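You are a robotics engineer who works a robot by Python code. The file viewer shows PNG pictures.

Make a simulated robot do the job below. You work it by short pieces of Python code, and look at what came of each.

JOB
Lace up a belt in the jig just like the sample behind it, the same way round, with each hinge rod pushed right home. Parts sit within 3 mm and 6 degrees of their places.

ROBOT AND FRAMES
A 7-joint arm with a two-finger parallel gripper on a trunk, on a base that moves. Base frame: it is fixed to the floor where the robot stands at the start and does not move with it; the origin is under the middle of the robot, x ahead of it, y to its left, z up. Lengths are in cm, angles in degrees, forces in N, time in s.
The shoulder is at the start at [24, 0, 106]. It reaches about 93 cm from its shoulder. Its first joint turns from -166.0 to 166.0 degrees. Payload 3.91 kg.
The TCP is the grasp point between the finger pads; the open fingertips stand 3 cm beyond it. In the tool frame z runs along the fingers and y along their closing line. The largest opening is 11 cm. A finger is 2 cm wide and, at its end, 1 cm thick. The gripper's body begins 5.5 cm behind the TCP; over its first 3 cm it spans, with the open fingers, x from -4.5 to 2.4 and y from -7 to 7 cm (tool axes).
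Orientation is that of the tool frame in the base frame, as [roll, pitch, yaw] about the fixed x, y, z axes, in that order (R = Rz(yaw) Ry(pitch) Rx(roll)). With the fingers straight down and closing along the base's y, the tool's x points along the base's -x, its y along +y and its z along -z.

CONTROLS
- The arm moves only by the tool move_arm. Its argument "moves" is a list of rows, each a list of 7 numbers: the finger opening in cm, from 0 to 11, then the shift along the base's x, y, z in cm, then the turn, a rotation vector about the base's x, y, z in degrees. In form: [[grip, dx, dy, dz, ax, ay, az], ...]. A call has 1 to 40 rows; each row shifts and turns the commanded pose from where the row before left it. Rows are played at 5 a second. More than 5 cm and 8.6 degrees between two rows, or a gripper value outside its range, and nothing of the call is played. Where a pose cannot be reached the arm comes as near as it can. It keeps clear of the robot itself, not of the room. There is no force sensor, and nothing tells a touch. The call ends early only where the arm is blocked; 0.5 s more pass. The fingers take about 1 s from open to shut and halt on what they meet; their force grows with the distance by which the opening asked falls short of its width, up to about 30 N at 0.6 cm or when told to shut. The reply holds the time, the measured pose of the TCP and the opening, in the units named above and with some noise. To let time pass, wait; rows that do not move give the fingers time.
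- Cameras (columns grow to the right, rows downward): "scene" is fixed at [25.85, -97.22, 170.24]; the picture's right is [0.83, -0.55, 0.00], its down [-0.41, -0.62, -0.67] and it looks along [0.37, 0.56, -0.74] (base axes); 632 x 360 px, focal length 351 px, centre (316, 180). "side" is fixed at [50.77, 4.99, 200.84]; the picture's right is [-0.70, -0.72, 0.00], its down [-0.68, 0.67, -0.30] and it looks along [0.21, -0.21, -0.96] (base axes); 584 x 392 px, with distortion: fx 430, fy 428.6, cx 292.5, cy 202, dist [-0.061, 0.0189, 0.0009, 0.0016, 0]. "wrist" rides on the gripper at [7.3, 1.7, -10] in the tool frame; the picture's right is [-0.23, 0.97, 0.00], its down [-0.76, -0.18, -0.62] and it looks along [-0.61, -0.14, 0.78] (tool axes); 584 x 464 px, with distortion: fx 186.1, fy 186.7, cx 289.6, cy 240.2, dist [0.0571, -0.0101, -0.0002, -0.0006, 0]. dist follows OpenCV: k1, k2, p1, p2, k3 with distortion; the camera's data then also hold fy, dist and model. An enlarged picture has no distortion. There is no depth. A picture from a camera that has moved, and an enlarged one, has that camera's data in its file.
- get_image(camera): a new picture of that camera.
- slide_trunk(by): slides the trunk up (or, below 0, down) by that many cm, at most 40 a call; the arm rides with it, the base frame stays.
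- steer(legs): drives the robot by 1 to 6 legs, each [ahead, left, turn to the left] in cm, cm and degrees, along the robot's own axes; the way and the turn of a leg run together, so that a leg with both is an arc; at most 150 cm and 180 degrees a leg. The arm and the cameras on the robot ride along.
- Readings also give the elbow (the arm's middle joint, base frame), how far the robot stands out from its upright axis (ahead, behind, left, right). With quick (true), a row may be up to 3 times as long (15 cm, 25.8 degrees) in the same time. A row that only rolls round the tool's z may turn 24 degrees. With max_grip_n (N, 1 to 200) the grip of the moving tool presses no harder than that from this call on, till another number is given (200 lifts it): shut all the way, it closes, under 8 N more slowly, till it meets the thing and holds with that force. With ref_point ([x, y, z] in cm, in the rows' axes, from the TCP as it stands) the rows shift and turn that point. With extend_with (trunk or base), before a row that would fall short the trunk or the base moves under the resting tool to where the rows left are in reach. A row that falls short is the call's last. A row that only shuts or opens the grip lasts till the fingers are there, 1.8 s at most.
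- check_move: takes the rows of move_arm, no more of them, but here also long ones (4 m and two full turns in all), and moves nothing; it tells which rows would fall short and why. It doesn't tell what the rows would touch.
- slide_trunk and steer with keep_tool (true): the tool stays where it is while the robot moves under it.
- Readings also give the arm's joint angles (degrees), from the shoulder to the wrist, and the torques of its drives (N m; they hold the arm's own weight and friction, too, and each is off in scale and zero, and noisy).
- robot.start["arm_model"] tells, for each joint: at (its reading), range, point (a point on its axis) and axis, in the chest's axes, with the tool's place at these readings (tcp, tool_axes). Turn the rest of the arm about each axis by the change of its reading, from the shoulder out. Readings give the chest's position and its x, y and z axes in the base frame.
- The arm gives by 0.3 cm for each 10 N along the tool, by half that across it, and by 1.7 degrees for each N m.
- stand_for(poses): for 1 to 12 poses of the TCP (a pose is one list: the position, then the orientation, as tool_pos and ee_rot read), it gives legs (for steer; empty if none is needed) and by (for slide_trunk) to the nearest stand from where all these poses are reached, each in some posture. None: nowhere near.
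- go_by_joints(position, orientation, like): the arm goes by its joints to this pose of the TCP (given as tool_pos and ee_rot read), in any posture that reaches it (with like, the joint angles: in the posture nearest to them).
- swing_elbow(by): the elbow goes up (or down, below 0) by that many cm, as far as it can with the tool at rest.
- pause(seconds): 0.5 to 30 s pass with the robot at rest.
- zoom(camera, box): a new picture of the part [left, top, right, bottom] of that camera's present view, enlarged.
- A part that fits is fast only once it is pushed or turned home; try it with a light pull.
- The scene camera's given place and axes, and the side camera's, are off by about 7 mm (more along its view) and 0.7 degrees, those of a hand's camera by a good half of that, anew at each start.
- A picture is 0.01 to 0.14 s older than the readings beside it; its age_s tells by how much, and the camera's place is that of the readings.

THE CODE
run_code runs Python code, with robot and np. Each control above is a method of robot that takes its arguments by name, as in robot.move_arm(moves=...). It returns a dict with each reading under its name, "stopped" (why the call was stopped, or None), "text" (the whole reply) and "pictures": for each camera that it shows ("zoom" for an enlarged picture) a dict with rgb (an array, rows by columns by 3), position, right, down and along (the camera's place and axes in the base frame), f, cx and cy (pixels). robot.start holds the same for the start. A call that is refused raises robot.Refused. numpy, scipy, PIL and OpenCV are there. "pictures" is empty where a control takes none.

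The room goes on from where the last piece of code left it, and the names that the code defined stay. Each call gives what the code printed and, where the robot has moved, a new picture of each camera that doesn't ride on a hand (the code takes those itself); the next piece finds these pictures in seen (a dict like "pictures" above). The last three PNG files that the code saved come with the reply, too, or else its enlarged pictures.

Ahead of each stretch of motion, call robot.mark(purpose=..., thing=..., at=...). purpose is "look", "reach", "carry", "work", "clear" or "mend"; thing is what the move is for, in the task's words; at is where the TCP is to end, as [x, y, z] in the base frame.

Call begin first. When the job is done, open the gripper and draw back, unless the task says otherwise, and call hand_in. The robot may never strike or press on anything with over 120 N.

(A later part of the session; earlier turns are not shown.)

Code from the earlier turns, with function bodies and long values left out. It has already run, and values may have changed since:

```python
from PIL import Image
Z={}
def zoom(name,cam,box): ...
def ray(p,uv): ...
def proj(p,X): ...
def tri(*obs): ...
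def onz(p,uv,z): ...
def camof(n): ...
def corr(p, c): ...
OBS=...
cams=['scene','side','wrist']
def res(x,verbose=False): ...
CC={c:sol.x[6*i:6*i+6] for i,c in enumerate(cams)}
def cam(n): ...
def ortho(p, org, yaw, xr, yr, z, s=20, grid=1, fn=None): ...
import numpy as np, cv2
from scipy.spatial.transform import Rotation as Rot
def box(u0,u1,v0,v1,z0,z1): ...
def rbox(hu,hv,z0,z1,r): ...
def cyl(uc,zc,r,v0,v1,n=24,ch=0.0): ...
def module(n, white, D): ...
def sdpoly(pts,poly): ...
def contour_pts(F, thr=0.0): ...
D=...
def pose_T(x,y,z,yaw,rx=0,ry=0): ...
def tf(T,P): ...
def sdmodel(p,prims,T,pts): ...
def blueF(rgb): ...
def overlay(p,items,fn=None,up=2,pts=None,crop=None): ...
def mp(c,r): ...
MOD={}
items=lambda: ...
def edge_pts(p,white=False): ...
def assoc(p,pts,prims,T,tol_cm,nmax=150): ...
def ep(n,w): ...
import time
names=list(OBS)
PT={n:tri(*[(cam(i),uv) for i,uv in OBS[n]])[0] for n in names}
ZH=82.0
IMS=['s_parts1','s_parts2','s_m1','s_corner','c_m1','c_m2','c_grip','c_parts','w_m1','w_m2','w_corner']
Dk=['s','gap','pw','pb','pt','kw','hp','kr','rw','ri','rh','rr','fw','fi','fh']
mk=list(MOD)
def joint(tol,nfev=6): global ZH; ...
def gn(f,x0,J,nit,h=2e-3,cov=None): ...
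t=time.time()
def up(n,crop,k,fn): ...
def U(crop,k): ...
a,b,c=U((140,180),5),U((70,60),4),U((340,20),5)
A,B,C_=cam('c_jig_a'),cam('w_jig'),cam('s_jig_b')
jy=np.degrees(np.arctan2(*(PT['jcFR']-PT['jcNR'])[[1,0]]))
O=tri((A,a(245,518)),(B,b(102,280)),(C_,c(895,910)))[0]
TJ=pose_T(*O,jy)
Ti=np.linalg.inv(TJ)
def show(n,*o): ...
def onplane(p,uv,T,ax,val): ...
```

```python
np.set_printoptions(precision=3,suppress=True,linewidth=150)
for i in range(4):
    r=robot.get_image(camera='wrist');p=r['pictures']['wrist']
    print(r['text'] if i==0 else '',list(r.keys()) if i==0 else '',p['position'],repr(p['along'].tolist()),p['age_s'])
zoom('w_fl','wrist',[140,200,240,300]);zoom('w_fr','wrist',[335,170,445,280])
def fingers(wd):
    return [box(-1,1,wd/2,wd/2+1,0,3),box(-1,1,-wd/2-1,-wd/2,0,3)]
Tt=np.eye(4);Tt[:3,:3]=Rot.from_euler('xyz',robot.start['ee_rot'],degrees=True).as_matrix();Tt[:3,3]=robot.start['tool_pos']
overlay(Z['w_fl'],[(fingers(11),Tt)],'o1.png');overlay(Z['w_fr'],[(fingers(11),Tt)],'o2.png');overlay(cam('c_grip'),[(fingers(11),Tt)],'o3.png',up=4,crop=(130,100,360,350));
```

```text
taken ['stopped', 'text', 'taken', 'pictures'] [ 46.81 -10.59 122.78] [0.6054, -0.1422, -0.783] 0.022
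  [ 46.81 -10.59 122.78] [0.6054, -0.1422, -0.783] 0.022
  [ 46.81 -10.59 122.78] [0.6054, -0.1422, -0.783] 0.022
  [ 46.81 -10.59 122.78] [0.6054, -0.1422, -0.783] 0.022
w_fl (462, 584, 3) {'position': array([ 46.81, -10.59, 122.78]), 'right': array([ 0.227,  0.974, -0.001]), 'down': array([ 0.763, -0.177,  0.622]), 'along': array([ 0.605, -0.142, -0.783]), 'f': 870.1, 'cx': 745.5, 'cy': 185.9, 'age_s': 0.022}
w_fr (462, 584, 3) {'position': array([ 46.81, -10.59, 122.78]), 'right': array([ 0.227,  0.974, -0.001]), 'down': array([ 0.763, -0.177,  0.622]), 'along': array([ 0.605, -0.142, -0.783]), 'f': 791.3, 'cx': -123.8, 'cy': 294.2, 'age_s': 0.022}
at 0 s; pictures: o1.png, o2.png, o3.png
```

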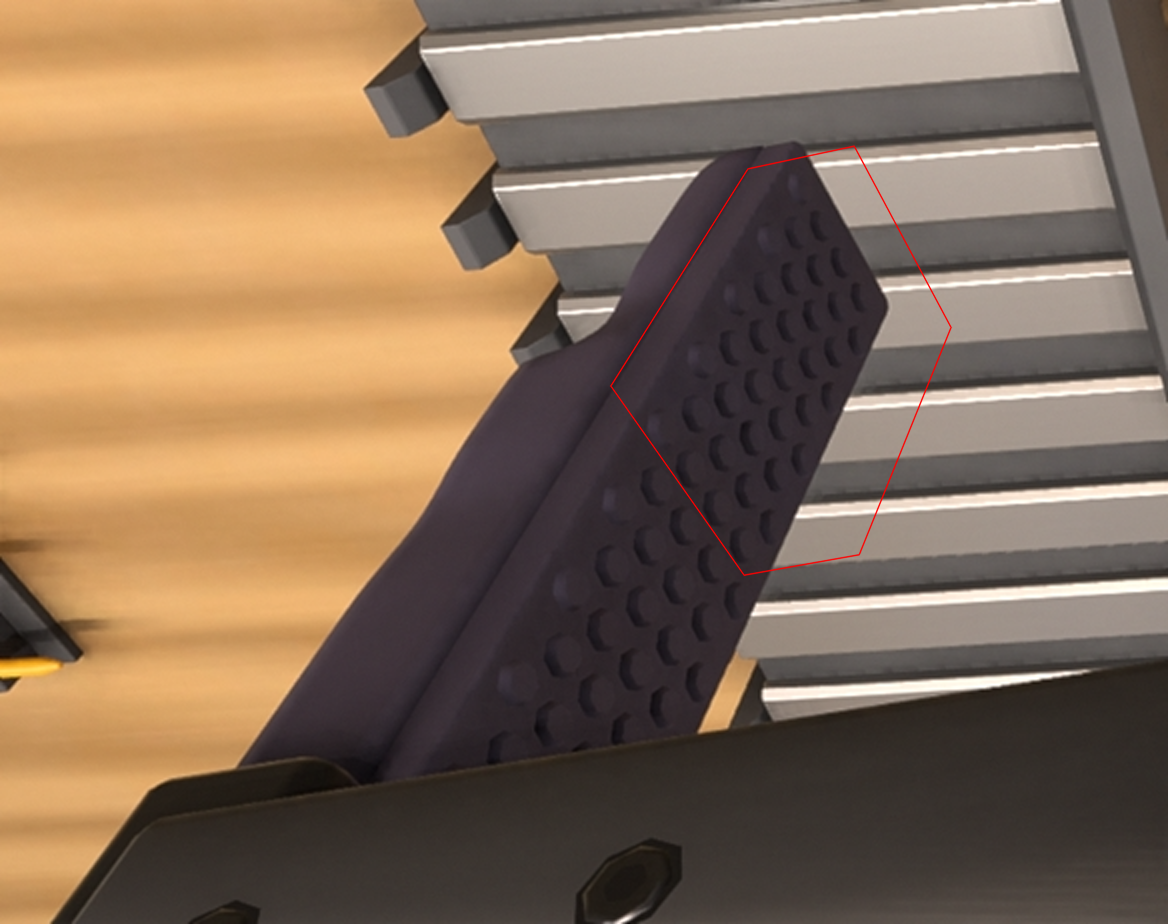

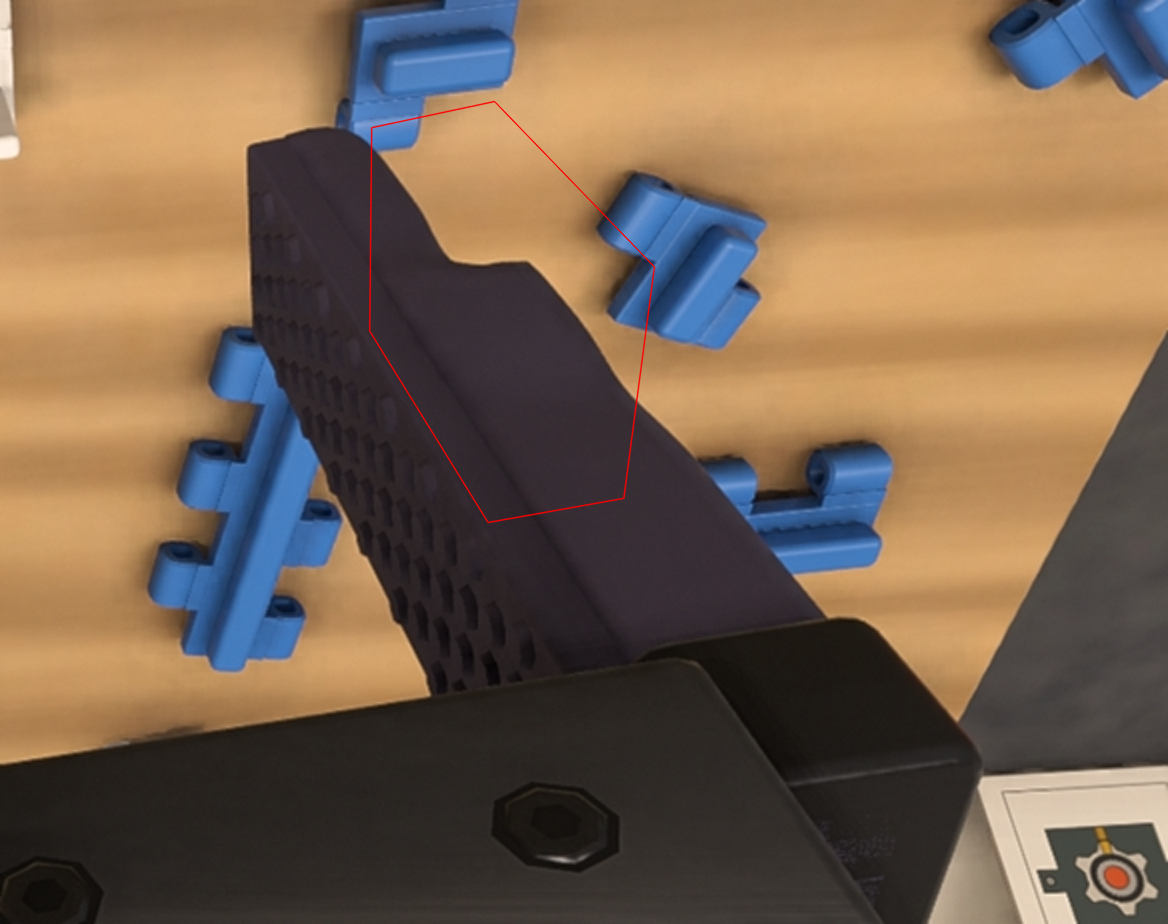

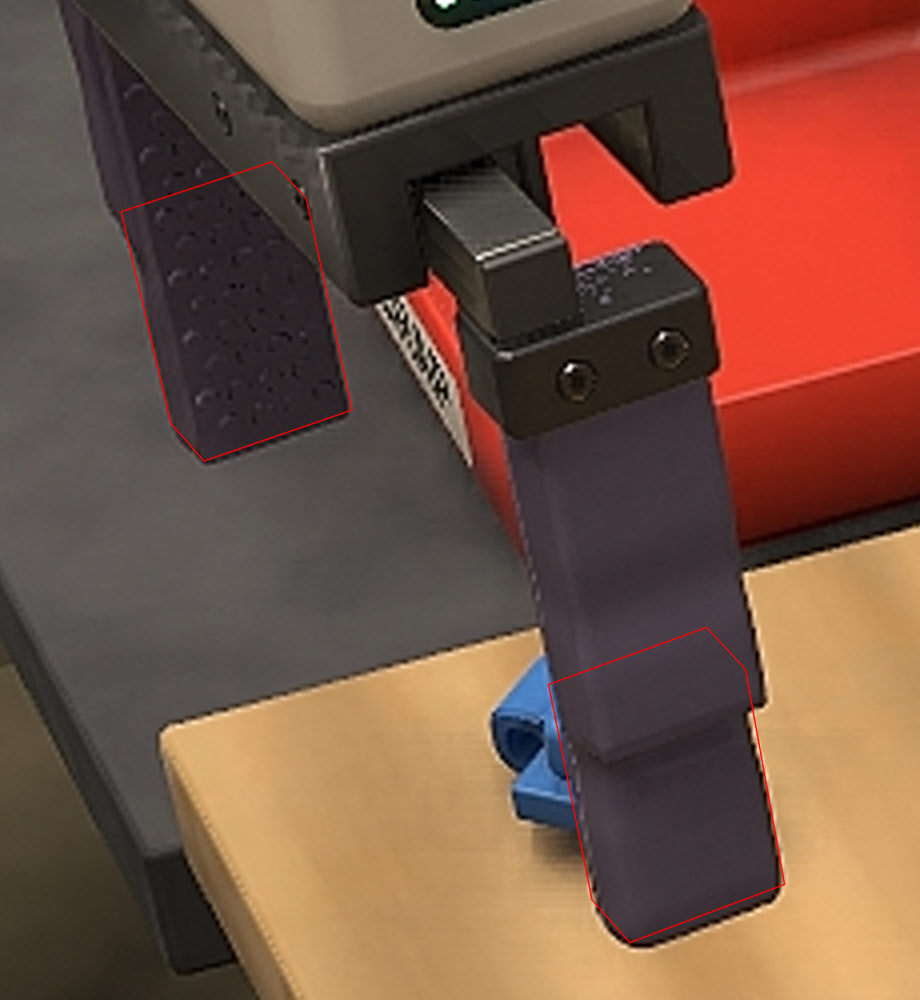

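```python
def Rdown(psi): return Rot.from_euler('xyz',[180,0,psi],degrees=True)
ST=dict(p=np.array(robot.start['tool_pos'],float),R=Rot.from_euler('xyz',robot.start['ee_rot'],degrees=True),g=11.0,last=robot.start)
LOG=[]
def plan(wps,R1=None,g1=None,v=20,acc=40,blend=4,wmax=40,rspan=(0,1),gspan=(0,0.7),vend=None):
    P=[ST['p'].copy()]+[np.array(w,float) for w in wps]
    pts=[P[0]]
    for i in range(1,len(P)-1):
        a,b,c=P[i-1],P[i],P[i+1]
        la,lc=np.linalg.norm(a-b),np.linalg.norm(c-b)
        bl=blend[i-1] if hasattr(blend,'__len__') else blend
        ra=min(bl,la*(0.5 if i>1 else 0.8));rc=min(bl,lc*(0.5 if i<len(P)-2 else 0.8))
        A=b+(a-b)/max(la,1e-9)*ra;Cc=b+(c-b)/max(lc,1e-9)*rc
        for t in np.linspace(0,1,15):pts.append((1-t)**2*A+2*t*(1-t)*b+t*t*Cc)
    pts.append(P[-1]);pts=np.array(pts)
    s=np.r_[0,np.cumsum(np.linalg.norm(np.diff(pts,axis=0),axis=1))];L=s[-1]
    R0=ST['R'];R1=R0 if R1 is None else R1
    rv=(R1*R0.inv()).as_rotvec();ang=np.degrees(np.linalg.norm(rv))
    g0=ST['g'];g1=g0 if g1 is None else g1
    T=L/v+v/acc if L>v*v/acc else 2*np.sqrt(L/acc)
    n=max(1,int(np.ceil(T/0.2)))
    while True:
        T=n*0.2;t=np.arange(n+1)*0.2
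        ta=min(0.5*T,max(v/acc,0.4));vv=1/(T-ta)
        f=np.where(t<ta,0.5*vv*t*t/ta,np.where(t>T-ta,1-0.5*vv*(T-t)**2/ta,vv*(t-ta/2)))
        Q=np.stack([np.interp(f*L,s,pts[:,k]) for k in range(3)],1)
        fr=np.clip((f-rspan[0])/(rspan[1]-rspan[0]),0,1);fr=0.6*fr+0.4*fr*fr*(3-2*fr)
        if np.diff(fr).max()*ang<=min(8.4,wmax*0.2) and np.linalg.norm(np.diff(Q,axis=0),axis=1).max()<4.9:break
        n+=1
    fg=np.clip((f-gspan[0])/(gspan[1]-gspan[0]),0,1)
    G=g0+(g1-g0)*fg
    if abs(g1-g0)<2.5: G=np.where(f>gspan[0],g1,g0)
    rows=[[float(G[i+1])]+list(map(float,Q[i+1]-Q[i]))+list(map(float,np.degrees(rv)*(fr[i+1]-fr[i]))) for i in range(n)]
    return rows,Q[-1],R1,g1
def report(r,tag=''):
    p=np.array(r['tool_pos']);R=Rot.from_euler('xyz',r['ee_rot'],degrees=True)
    print(tag,'t=%.1f'%r['clock'],'pos',p,'err',p-ST['p'],'roterr',np.degrees((R*ST['R'].inv()).as_rotvec()).round(2),'grip',r['gripper_width'],'J',r['joint angles'],'tq',r['joint torques'],'STOP' if r['stopped'] else '',r['stopped'] or '')
def go(wps,R1=None,g1=None,tag='',extra={},**k):
    rows,p,R,g=plan(wps,R1,g1,**k)
    assert len(rows)<=40,len(rows)
    r=robot.move_arm(moves=rows,**extra)
    ST.update(p=p,R=R,g=g,last=r);LOG.append((p.copy(),R,r));report(r,tag)
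    if r['stopped']:print(r['text']);raise RuntimeError('stopped')
    return r
def grip(g,n=1,**extra):
    r=robot.move_arm(moves=[[g,0,0,0,0,0,0]]*n,**extra);ST.update(g=g,last=r);report(r,'grip');return r
def chk(seq):
    p,R=ST['p'],ST['R'];rows=[]
    for q,psi in seq:
        R1=Rdown(psi);rows.append([3]+list(map(float,np.array(q)-p))+list(map(float,np.degrees((R1*R.inv()).as_rotvec()))));p,R=np.array(q,float),R1
    r=robot.check_move(moves=rows);print(r['text'])
TJ0=pose_T(*tf(TJ,[15.5,8.07,0.7])[0],jy);print(TJ0[:3,3])
def slot(row,v,z=0):return tf(TJ0,[(row-4)*4,v,z])[0]
chk([((82.9,11.9,93),265),((82.9,11.9,86.7),265),((82.9,11.9,96),265),(slot(1,2,10),262),(slot(1,2,3.8),262),(slot(4,-2,3.8),262),(slot(5,-6,3.8),262),((90.4,-4,92),189),((90.4,-4,88),189)])
```

```text
[ 74.447 -34.031  85.723]
every row is in reach
at 0 s; pictures: scene, side
```

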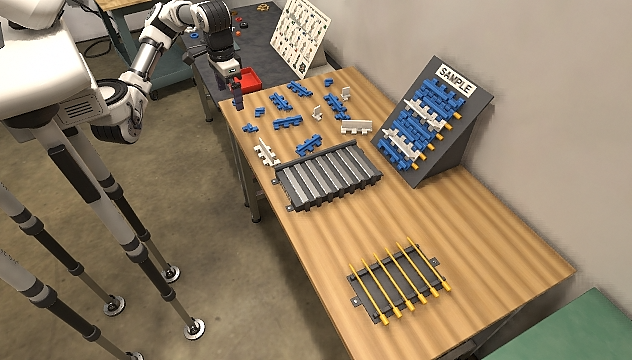

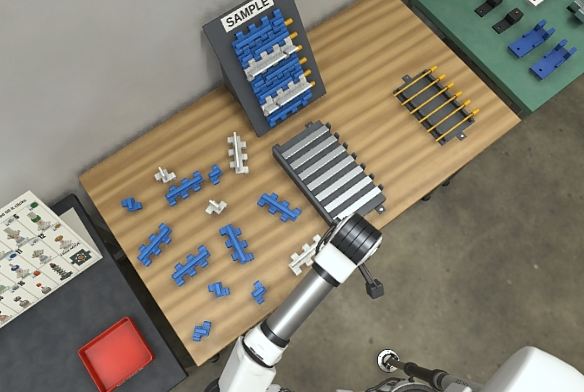

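```python
robot.mark(purpose='reach',thing='long blue module for row 1',at=[82.9,11.9,86.8])
POSE={}
def wz(name,X,half=49):
    # enlarged wrist picture about base point X
    p=corr(WLAST[0],CC['wrist']);u,v=proj(p,X)[0]
    hw,hh=half,half*464/584
    u=min(max(u,hw),584-hw);v=min(max(v,hh),464-hh)
    r=robot.zoom(camera='wrist',box=[int(u-hw),int(v-hh),int(u+hw),int(v+hh)])
    Z[name]=r['pictures']['zoom'];POSE[name]=len(LOG)-1;return Z[name]
def fz(name,X,half=52):
    c=camof(name);W,H=(632,360) if c=='scene' else (584,392)
    u,v=proj(cam('c0' if c=='scene' else 's0'),X)[0];hw,hh=half,half*H/W
    u=min(max(u,hw),W-hw);v=min(max(v,hh),H-hh)
    r=robot.zoom(camera=c,box=[int(u-hw),int(v-hh),int(u+hw),int(v+hh)])
    Z[name]=r['pictures']['zoom'];POSE[name]=len(LOG)-1;return Z[name]
WLAST=[None]
def wi(name,save=True):
    Z[name]=WLAST[0]=robot.get_image(camera='wrist')['pictures']['wrist'];POSE[name]=len(LOG)-1
    if save:Image.fromarray(Z[name]['rgb']).save('w.png')
r=go([(71,2,100.5)],Rdown(222),6.0,gspan=(0,1))
print(r['text'],r['pictures'].keys())
wi('w1')
print({a:b for a,b in Z['w1'].items() if a!='rgb'})
```

```text
t=3.0 pos [ 71.2    1.87 100.39] err [ 0.2  -0.13 -0.11] roterr [ 0.08  0.21 -0.  ] grip 6.4 J [-57.0, 104.7, 79.1, 104.9, 72.9, 96.6, 87.6] tq [-0.22, 16.03, -9.08, -2.16, -0.02, -0.06, -0.08]  
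clock: 3.0
tool_pos: [71.2, 1.87, 100.39]
ee_rot: [179.8, -0.1, -138.0]
gripper_width: 6.4
joint angles: [-57.0, 104.7, 79.1, 104.9, 72.9, 96.6, 87.6]
joint torques: [-0.22, 16.03, -9.08, -2.16, -0.02, -0.06, -0.08]
elbow: [45.55, 27.28, 115.85]
joints allow a turn about the tool's z of: [80.0, -260.0]
trunk travel left (down, up): [-57.5, 10.7]
robot x, y, heading: [0.34, 0.18, 0.1]
stands out: [76.7, 34.0, 34.2, 34.0]
chest position: [14.02, -0.04, 106.06]
chest axes: [[1.0, 0.0, 0.0], [0.0, 1.0, 0.0], [0.0, 0.0, 1.0]] dict_keys([])
{'position': array([ 64.49,  -1.65, 110.26]), 'right': array([-0.484,  0.875,  0.004]), 'down': array([0.685, 0.377, 0.623]), 'along': array([ 0.544,  0.304, -0.782]), 'f': 186.1, 'cx': 289.6, 'cy': 240.2, 'fy': 186.7, 'dist': array([ 0.057, -0.01 , -0.   , -0.001,  0.   ]), 'model': 'radial', 'age_s': 0.028}
at 3 s; pictures: scene, side, w.png
```

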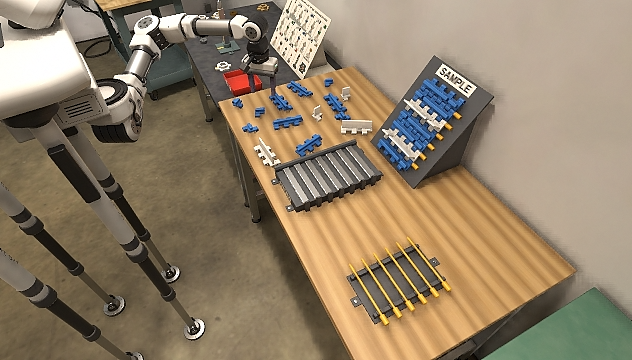

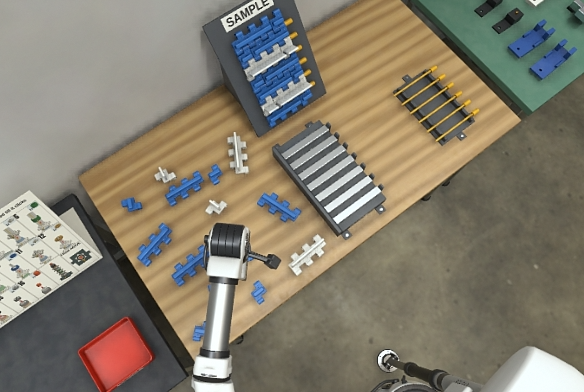

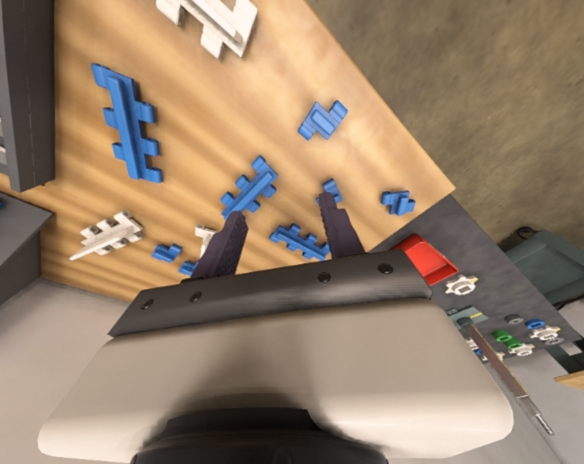

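```python
wi('w1b',False)
print(Z['w1b']['position'],Z['w1b']['along'])
for k in('L1','L2','S1','S3','L3'):
    wz('w1_'+k,MOD[k]['p'][:3],70 if k[0]=='L' else 49)
wz('w1_WL2',MOD['WL2']['p'][:3],55)
print(Z['w1_L1']['position'])
fz('s1_WL1',MOD['WL1']['p'][:3],49);fz('s1_jig1',slot(2,0),60);fz('c1_grip',np.array(r['tool_pos']),52)
overlay(cam('w1_L1'),items(),'o1.png');overlay(cam('w1_L2'),items(),'o2.png');overlay(cam('s1_WL1'),items(),'o3.png');
```

```text
[ 64.49  -1.65 110.26] [ 0.544  0.304 -0.782]
[ 64.49  -1.65 110.26]
at 3 s; pictures: o1.png, o2.png, o3.png
```

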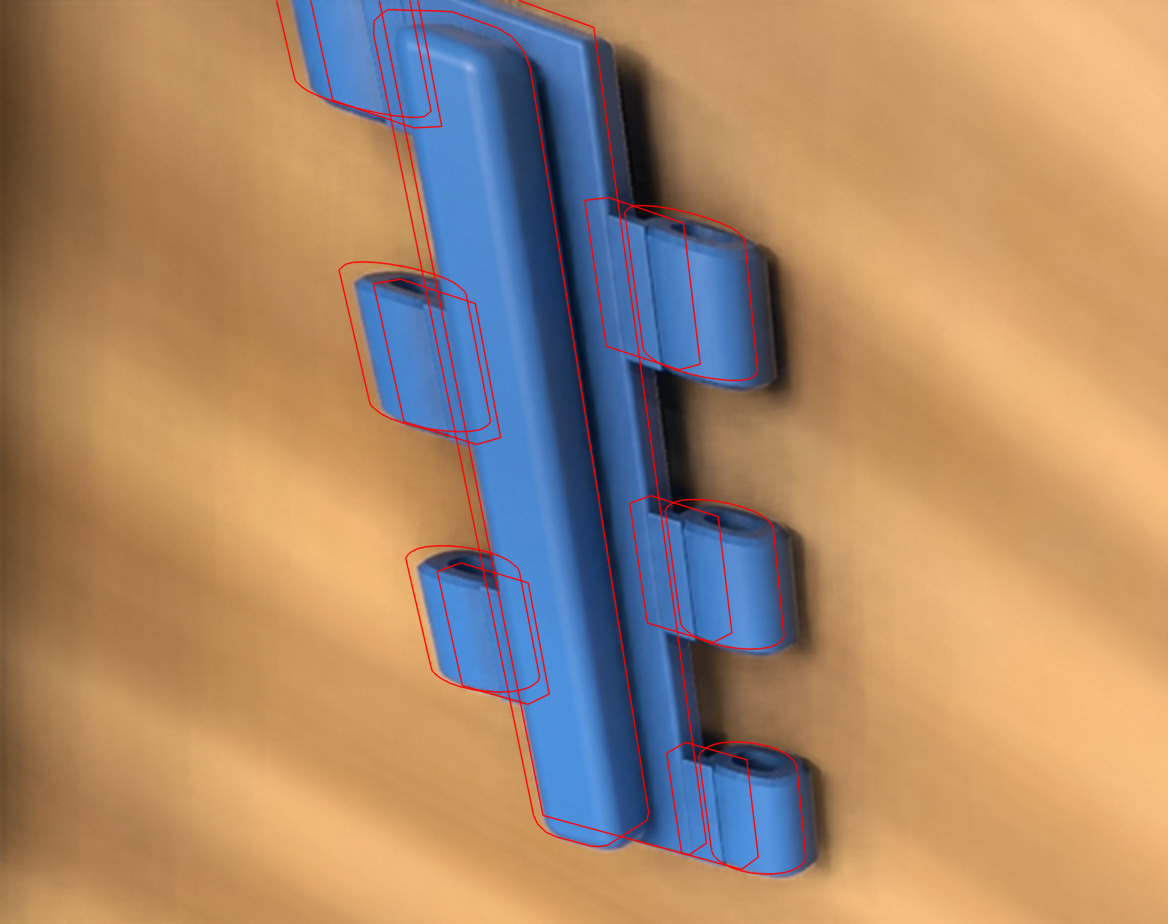

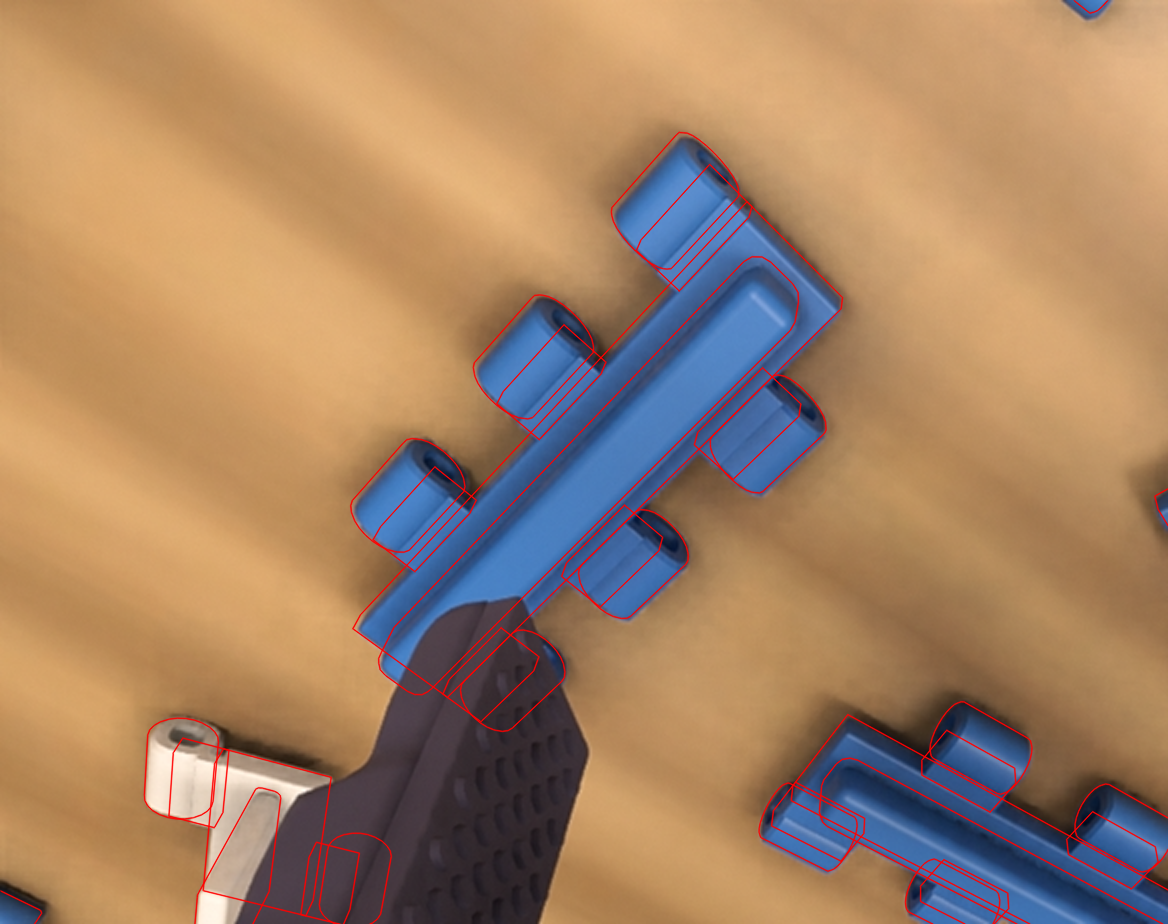

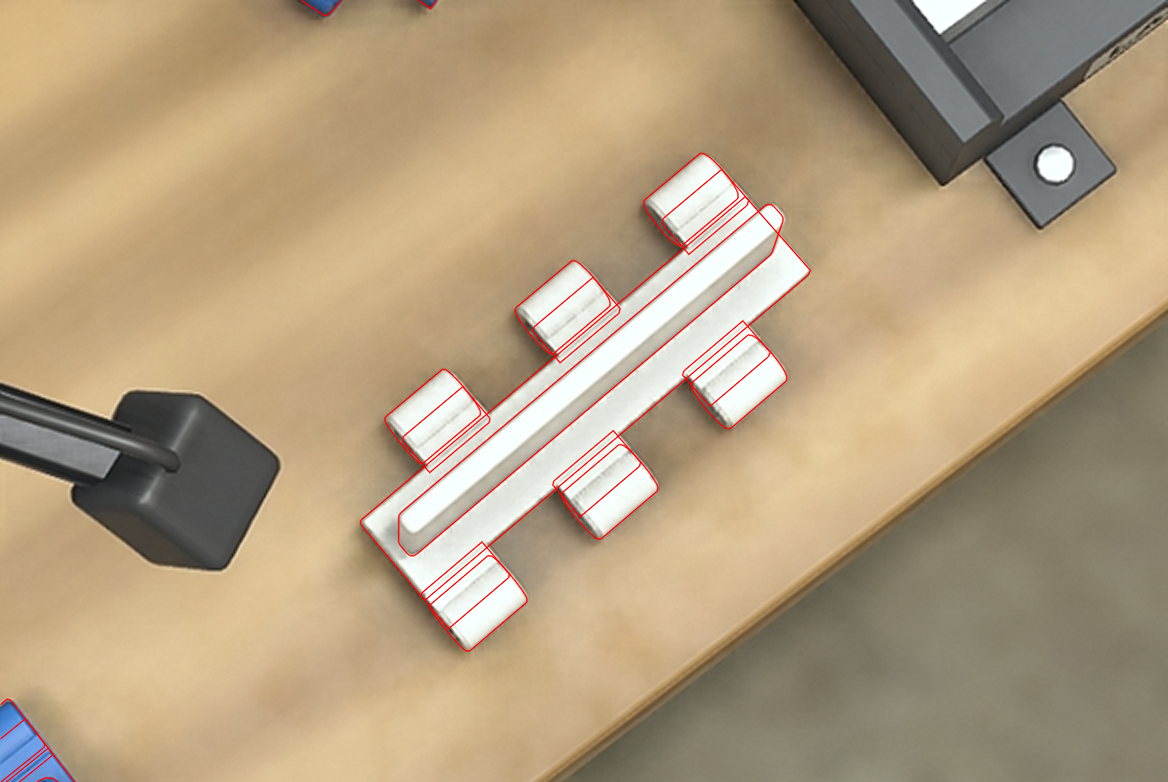

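```python
m=MOD['L3']['p']
r=go([(m[0]-1,m[1]-0.8,94.5),(m[0],m[1],91.5)],Rdown(m[3]+270),2.8,gspan=(0,0.6),rspan=(0,0.9),blend=3)
wi('w2')
for k in('L3','S2','L2','L4','WS1','S1','S3'):
    wz('w2_'+k,MOD[k]['p'][:3],{'L3':85,'L2':85,'L4':60}.get(k,49))
fz('c2_grip',np.array(r['tool_pos'])-[0,0,3],52)
overlay(cam('w2_L3'),items(),'o1.png');overlay(cam('c2_grip'),items(),'o2.png');
```

```text
t=5.4 pos [82.93 11.83 91.43] err [ 0.008 -0.048 -0.07 ] roterr [-0.19  0.12 -0.31] grip 2.8 J [-50.5, 98.7, 92.0, 77.9, 81.0, 89.8, 68.0] tq [-0.59, 20.82, -8.85, -1.13, 0.05, -0.13, -0.07]
at 5 s; pictures: scene, side, w.png, o1.png, o2.png
```

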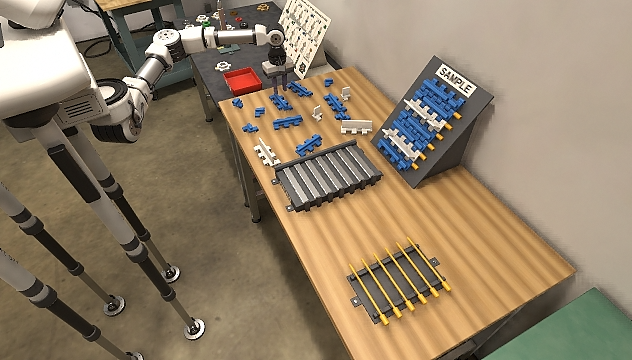

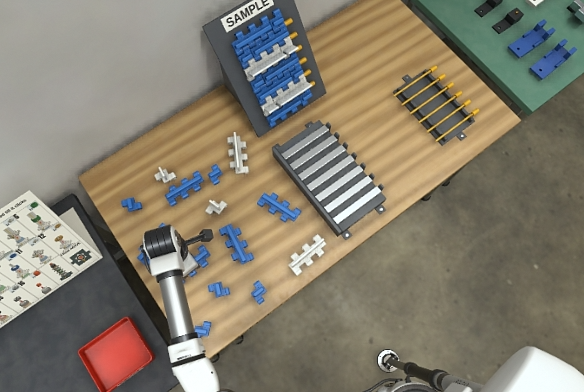

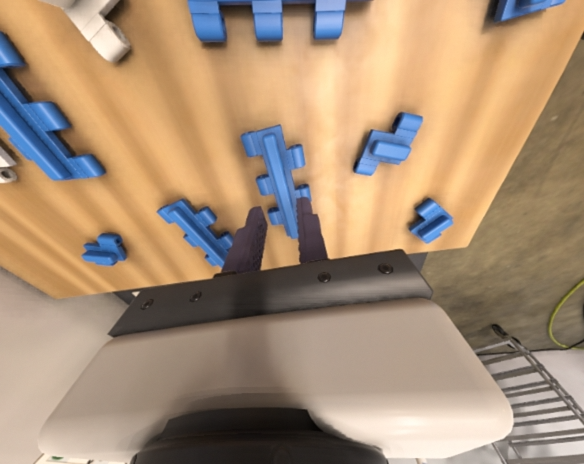

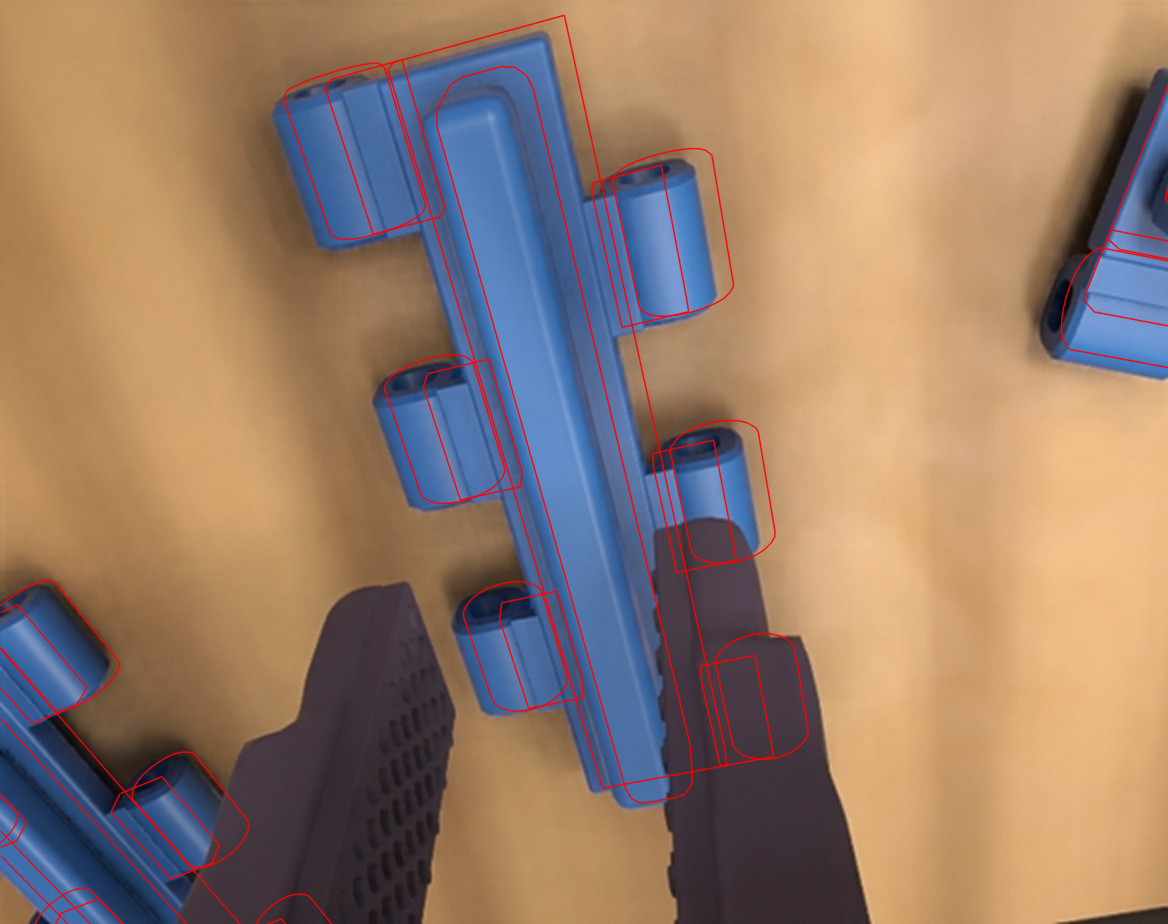

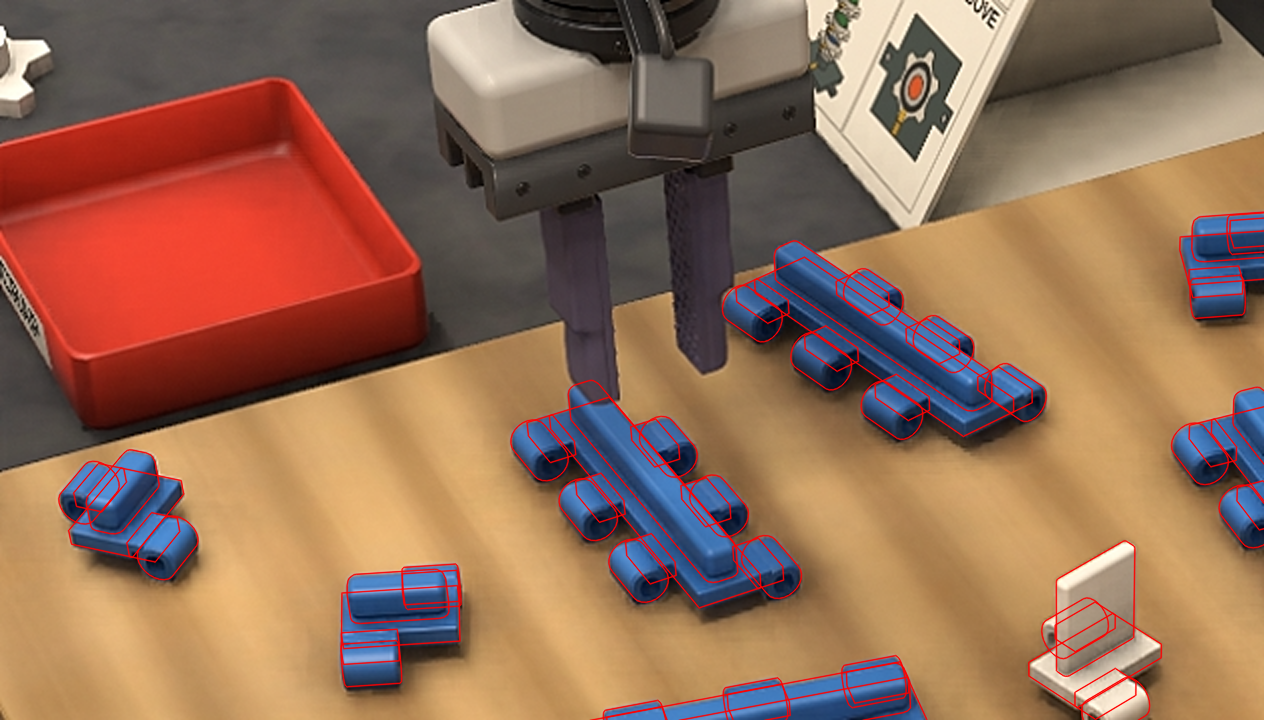

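```python
def Tcam(p):
    R=np.stack([p['right'],p['down'],p['along']],1).astype(float);U_,_,Vt=np.linalg.svd(R)
    T=np.eye(4);T[:3,:3]=U_@Vt;T[:3,3]=p['position'];return T
def Tread(r): return pose_T(*r['tool_pos'],r['ee_rot'][2],r['ee_rot'][0],r['ee_rot'][1])
for n,r in(('w0',robot.start),('w1',LOG[0][2]),('w2',LOG[1][2])):
    M=np.linalg.inv(Tread(r))@Tcam(Z[n]);print(M[:3,3],Rot.from_matrix(M[:3,:3]).as_euler('xyz',degrees=True))
am=robot.start['arm_model']
def FK(q,chest=None,full=False):
    T=np.eye(4);pts=[]
    for a,a0,P,ax in zip(q,am['at'],am['point'],am['axis']):
        ax=np.array(ax)/np.linalg.norm(ax);R=Rot.from_rotvec(ax*np.radians(a-a0)).as_matrix()
        pts.append(tf(T,P)[0]);S=np.eye(4);S[:3,:3]=R;S[:3,3]=np.array(P)-R@P;T=T@S
    E=np.eye(4);E[:3,:3]=np.array(am['tool_axes']).T;E[:3,3]=am['tcp'];T=T@E
    if chest is not None:T[:3,3]+=chest;pts=[p+chest for p in pts]
    return (T,pts) if full else T
for n,r in(('w0',robot.start),('w1',LOG[0][2]),('w2',LOG[1][2])):
    T=FK(r['joint angles'],np.array(r['chest position']));print(T[:3,3],r['tool_pos'],r['chest position'],Rot.from_matrix(T[:3,:3]).as_euler('xyz',degrees=True),r['ee_rot'])
up('w2_L3',(140,240,420,400),4,'o1.png');up('w_fl',(330,50,470,190),6,'o2.png');up('w_fr',(100,50,240,190),6,'o3.png')
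```

```text
[ 7.32   1.593 -9.923] [-38.433   0.033 103.14 ]
[ 7.359  1.908 -9.851] [-38.697   0.05  103.037]
[ 7.445  1.74  -9.891] [-38.554  -0.179 103.09 ]
[ 54.134 -12.433 112.853] [54.13, -12.2, 112.86] [13.95, -0.03, 106.06] [-179.861    0.034  179.966] [-179.9, 0.0, -180.0]
[ 71.14    1.922 100.384] [71.2, 1.87, 100.39] [14.02, -0.04, 106.06] [ 179.803    0.013 -137.877] [179.8, -0.1, -138.0]
[83.006 11.774 91.355] [82.93, 11.83, 91.43] [14.02, -0.04, 106.06] [-179.951   -0.103  -95.243] [179.9, -0.2, -95.3]
at 5 s; pictures: o1.png, o2.png, o3.png
```

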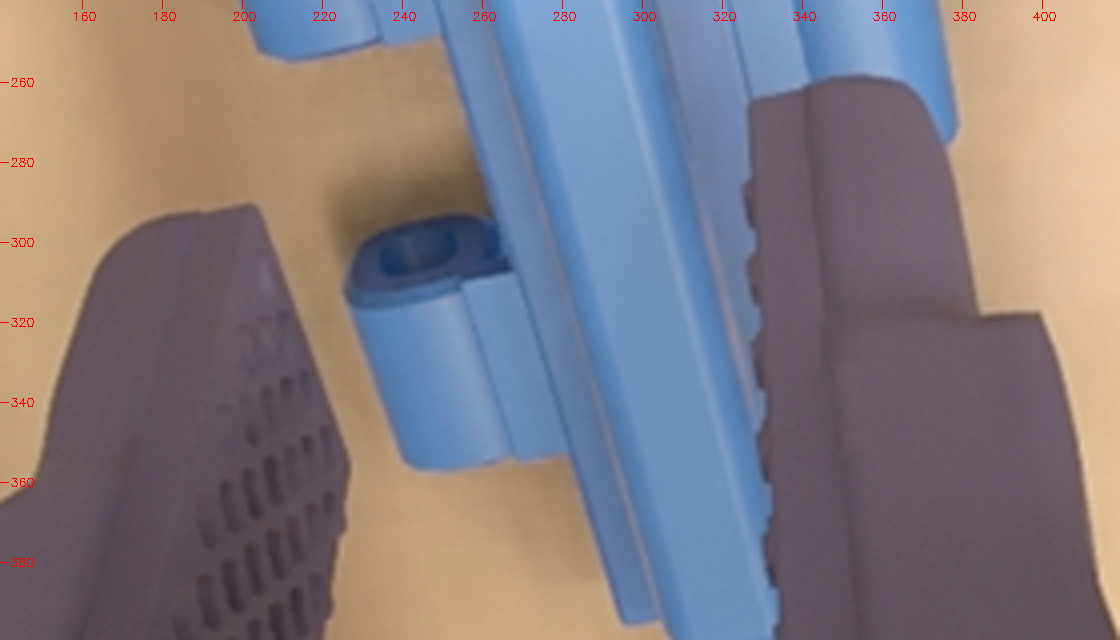

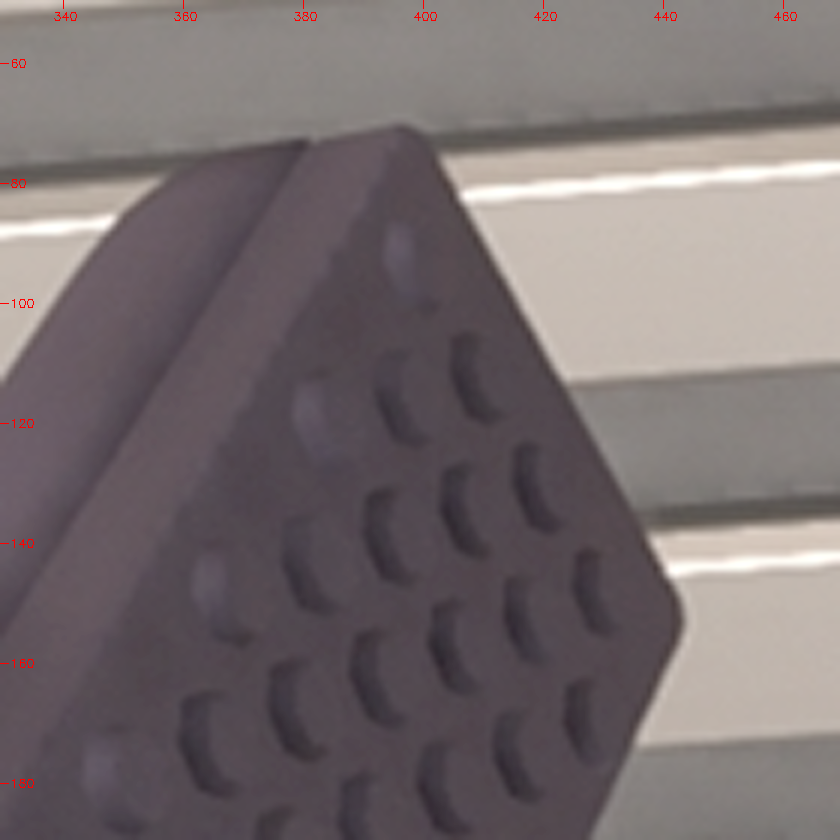

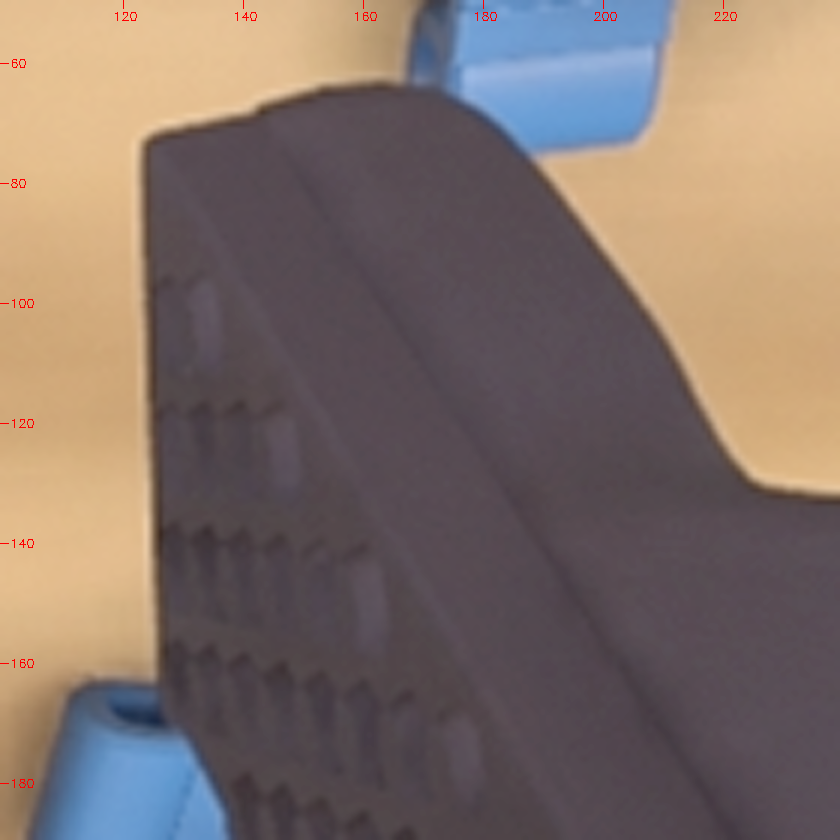

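```python
M0=pose_T(7.33,1.72,-9.96,103.12,-38.53,0)
def Ttool(p): return Tcam(p)@np.linalg.inv(M0)
for n,r in(('w0',robot.start),('w1',LOG[0][2]),('w2',LOG[1][2])):
    T=Ttool(Z[n]);F=FK(r['joint angles'],np.array(r['chest position']));print(T[:3,3],F[:3,3]-T[:3,3],np.array(r['tool_pos'])-T[:3,3],Rot.from_matrix(T[:3,:3]).as_euler('xyz',degrees=True))
a=U((330,50),6);b=U((100,50),6);c=U((140,240),4)
FOBS=[('w_fl',a(418,118),1,-1,10.99),('w_fl',a(690,620),-1,-1,10.99),('w_fr',b(141,135),1,1,10.99),('w_fr',b(161,712),-1,1,10.99),
('w2_L3',c(256,203),1,-1,2.8),('w2_L3',c(351,465),-1,-1,2.8),('w2_L3',c(749,99),1,1,2.8)]
FP=np.array([1.0,0.04,3.0])
for n in Z:
    if n[0]=='w' and n not in POSE:POSE[n]=-1
PN={}
def wcam(n,Cw,pn):
    q=corr(Z[n],Cw)
    if pn is None:return q
    c=Ttool(Z[n])[:3,3];R=Rot.from_rotvec(np.radians(pn[3:])).as_matrix()
    q['position']=c+pn[:3]+R@(q['position']-c)
    for k in('right','down','along'):q[k]=R@q[k]
    return q
def cam(n): return wcam(n,CC['wrist'],PN.get(POSE[n])) if n[0]=='w' else corr(Z[n],CC[camof(n)])
IMS=['s_parts1','s_parts2','s_m1','s1_WL1','c_m1','c_m2','c2_grip','w_m1','w_m2','w_corner']+[n for n in Z if n.startswith(('w1_','w2_'))]
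def joint2(tol,nfev=3):
    global ZH,FP
    ob=[]
    for n in IMS:
        p=cam(n)
        for k,m in MOD.items():
            T=pose_T(m['p'][0],m['p'][1],ZH,m['p'][3]);c=proj(p,T[:3,3])[0]
            if (T[:3,3]-p['position'])@p['along']<3:continue
            if not(0<c[0]<p['rgb'].shape[1] and 0<c[1]<p['rgb'].shape[0]):continue
            q=assoc(p,ep(n,m['w']),module(m['n'],m['w'],D),T,tol,70)
            if len(q)>25:ob.append((n,k,q))
    st=sorted({POSE[n] for n in IMS if n[0]=='w'})
    x0=np.r_[np.concatenate([CC[c] for c in cams]),[D[k] for k in Dk],ZH,np.concatenate([MOD[k]['p'][[0,1,3]] for k in mk]),np.concatenate([PT[n] for n in names]),FP,np.concatenate([PN.get(s,np.zeros(6)) for s in st])]
    i1=18+len(Dk);i2=i1+1+3*len(mk);i3=i2+3*len(names);i4=i3+3
    used=set(IMS)|{im for n in names for im,_ in OBS[n]}
    def cols(n):
        ci=cams.index(camof(n));c=list(range(6*ci,6*ci+6))
        if n[0]=='w':j=st.index(POSE[n]);c+=list(range(i4+6*j,i4+6*j+6))
        return c
    def f(x,S=None):
        C={c:x[6*i:6*i+6] for i,c in enumerate(cams)}
        d=dict(D);d.update(zip(Dk,x[18:i1]));zh=x[i1]
        M=x[i1+1:i2].reshape(-1,3);X=x[i2:i3].reshape(-1,3);fp=x[i3:i4];pn=x[i4:].reshape(-1,6)
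        cp={n:(wcam(n,C['wrist'],pn[st.index(POSE[n])]) if n[0]=='w' else corr(Z[n],C[camof(n)])) for n in used}
        pr={(n,w):module(n,w,d) for n in(1,3) for w in(0,1)}
        r=[]
        def add(v,c):
            r.append(np.atleast_1d(v))
            if S is not None:S.append((len(r[-1]),c))
        for n,k,q in ob:
            j=mk.index(k);m=MOD[k]
            add(sdmodel(cp[n],pr[(m['n'],m['w'])],pose_T(M[j,0],M[j,1],zh,M[j,2]),q)/(3.5 if m['w'] else 2.0),cols(n)+list(range(18,i1+1))+list(range(i1+1+3*j,i1+4+3*j)))
        for j,(n,P) in enumerate(zip(names,X)):
            for im,uv in OBS[n]: add((proj(cp[im],P)[0]-uv)/1.0,cols(im)+list(range(i2+3*j,i2+3*j+3)))
        for n,uv,sx,sy,wd in FOBS:
            add((proj(corr(Z[n],C['wrist']),tf(Ttool(Z[n]),[sx*fp[0],sy*(wd/2+fp[1]),fp[2]]))[0]-uv)/1.0,list(range(12,18))+list(range(i3,i4)))
        add((fp-[1,0.04,3.0])/[0.1,0.05,0.1],list(range(i3,i4)))
        for i,(c,s) in enumerate(zip(cams,[0.6,0.6,0.35])): add(C[c]/np.array([s,s,s*1.5,s,s,s]),list(range(6*i,6*i+6)))
        for j in range(len(st)): add(pn[j]/[0.02,0.02,0.02,0.03,0.03,0.03],list(range(i4+6*j,i4+6*j+6)))
        add((X[1:4,2]-X[0,2])/0.03,[i2+2,i2+5,i2+8,i2+11])
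        add((x[18:i1]-x0[18:i1])/0.2,list(range(18,i1)))
        return np.concatenate(r)
    S=[];r0=f(x0,S);J=np.zeros((len(r0),len(x0)),bool);a=0
    for n,c in S:J[a:a+n,c]=True;a+=n
    cov=[];x=gn(f,x0,J,nfev,cov=cov)
    for i,c in enumerate(cams):CC[c]=x[6*i:6*i+6]
    D.update(zip(Dk,x[18:i1]));ZH=x[i1];FP=x[i3:i4]
    for j,k in enumerate(mk):MOD[k]['p']=np.array([x[i1+1+3*j],x[i1+2+3*j],ZH,x[i1+3+3*j]])
    for j,n in enumerate(names):PT[n]=x[i2+3*j:i2+3*j+3]
    for j,s in enumerate(st):PN[s]=x[i4+6*j:i4+6*j+6]
    print(len(ob),np.median(np.abs(f(x))),'sd wrist',np.sqrt(np.diag(cov[0]))[12:18],'zh',np.sqrt(cov[0][i1,i1]))
t=time.time();joint2(0.45,3);print(time.time()-t)
print(CC,ZH,FP,PN)
```

```text
[ 54.124 -12.32  112.81 ] [ 0.01  -0.113  0.042] [0.006 0.12  0.05 ] [-179.955   -0.087  179.98 ]
[ 71.068   2.022 100.303] [ 0.072 -0.1    0.081] [ 0.132 -0.152  0.087] [ 179.789    0.074 -137.917]
[82.926 11.712 91.365] [ 0.08   0.061 -0.009] [0.004 0.118 0.065] [-179.921   -0.217  -95.27 ]
57 0.17023535953960334 sd wrist [0.017 0.059 0.089 0.045 0.052 0.058] zh 0.10985059860166879
23.05703902244568
{'scene': array([0.029, 0.639, 0.899, 0.317, 0.549, 0.493]), 'side': array([-0.193,  0.299,  0.676, -0.086,  0.241,  0.193]), 'wrist': array([ 0.645,  0.124, -1.024, -0.203,  0.236, -0.249])} 82.6897950699706 [0.98  0.088 2.982] {-1: array([ 0.003,  0.004, -0.01 , -0.011, -0.021, -0.01 ]), 0: array([-0.003, -0.059,  0.071, -0.006,  0.007,  0.009]), 1: array([ 0.003,  0.033, -0.021, -0.005,  0.017, -0.007])}
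at 5 s; pictures: none, as the robot has not moved
```

```python
joint2(0.15,3)
print(CC,ZH,FP,PN,{k:round(float(v),3) for k,v in D.items()})
for k,m in MOD.items():print(k,m['p'])
print(PT)
for n,uv,sx,sy,wd in FOBS: print(proj(corr(Z[n],CC['wrist']),tf(Ttool(Z[n]),[sx*FP[0],sy*(wd/2+FP[1]),FP[2]]))[0]-uv)
overlay(cam('w2_L3'),items()+[(fingers(2.8),Ttool(Z['w2']))],'o1.png');overlay(cam('c2_grip'),items()+[(fingers(2.8),Ttool(Z['w2']))],'o2.png');overlay(cam('w1_L1'),items(),'o3.png');
```

```text
57 0.16871890325539163 sd wrist [0.017 0.057 0.085 0.045 0.051 0.056] zh 0.10510862424966533
{'scene': array([0.059, 0.668, 0.937, 0.337, 0.534, 0.492]), 'side': array([-0.207,  0.232,  0.678, -0.116,  0.246,  0.187]), 'wrist': array([ 0.643,  0.128, -1.027, -0.206,  0.248, -0.247])} 82.70747434891989 [0.978 0.088 2.976] {-1: array([ 0.003,  0.003, -0.007, -0.013, -0.023, -0.011]), 0: array([-0.003, -0.062,  0.084, -0.004,  0.008,  0.01 ]), 1: array([ 0.003,  0.037, -0.014, -0.006,  0.014, -0.006])} {'s': 1.997, 'gap': 0.09, 'pw': 1.139, 'pb': 0.045, 'pt': 0.616, 'kw': 0.903, 'hp': 2.005, 'kr': 0.702, 'ko': 0.0, 'rw': 0.577, 'ri': 0.384, 'rh': 1.855, 'rr': 0.286, 'fw': 0.286, 'fi': 0.411, 'fh': 4.219, 'fr': 0.15}
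L1 [ 77.98  -16.546  82.707 -78.601]
L2 [78.629 -0.644 82.707 72.918]
L3 [82.933 12.208 82.707 -4.865]
L4 [94.493 15.721 82.707  6.367]
L5 [101.279  -1.016  82.707 -11.147]
S1 [64.616  3.962 82.707 -5.782]
S2 [72.667 11.219 82.707 61.634]
S3 [ 67.721  21.672  82.707 -52.966]
S4 [108.296  13.241  82.707  63.373]
S5 [ 98.248 -10.196  82.707 -11.022]
WL1 [ 62.736 -12.578  82.707  -4.292]
WL2 [ 98.145 -19.063  82.707  53.138]
WS1 [ 90.405  -3.673  82.707 -80.734]
WS2 [108.098   0.717  82.707  76.567]
{'jNR': array([ 57.24 , -36.971,  82.504]), 'jNL': array([ 58.878, -24.509,  82.503]), 'rN': array([ 55.425, -72.015,  82.514]), 'rF': array([ 80.657, -75.399,  82.496]), 'jcNR': array([ 58.13 , -39.536,  84.846]), 'jcFR': array([ 88.763, -43.735,  84.768]), 'tcNL': array([61.9  , 28.319, 81.928]), 'tip0': array([ 59.872, -63.576,  84.492]), 'tip1': array([ 63.638, -64.098,  84.467]), 'tip2': array([ 67.433, -64.679,  84.398]), 'tip3': array([ 71.177, -65.141,  84.463]), 'tip4': array([ 74.975, -65.647,  84.44 ]), 'tip5': array([ 78.721, -66.162,  84.493])}
[-0.4   0.53]
[0.225 0.226]
[ 0.284 -0.367]
[-0.041 -4.352]
[ 0.386 -0.373]
[0.63  0.587]
[-0.558  0.21 ]
at 5 s; pictures: o1.png, o2.png, o3.png
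```

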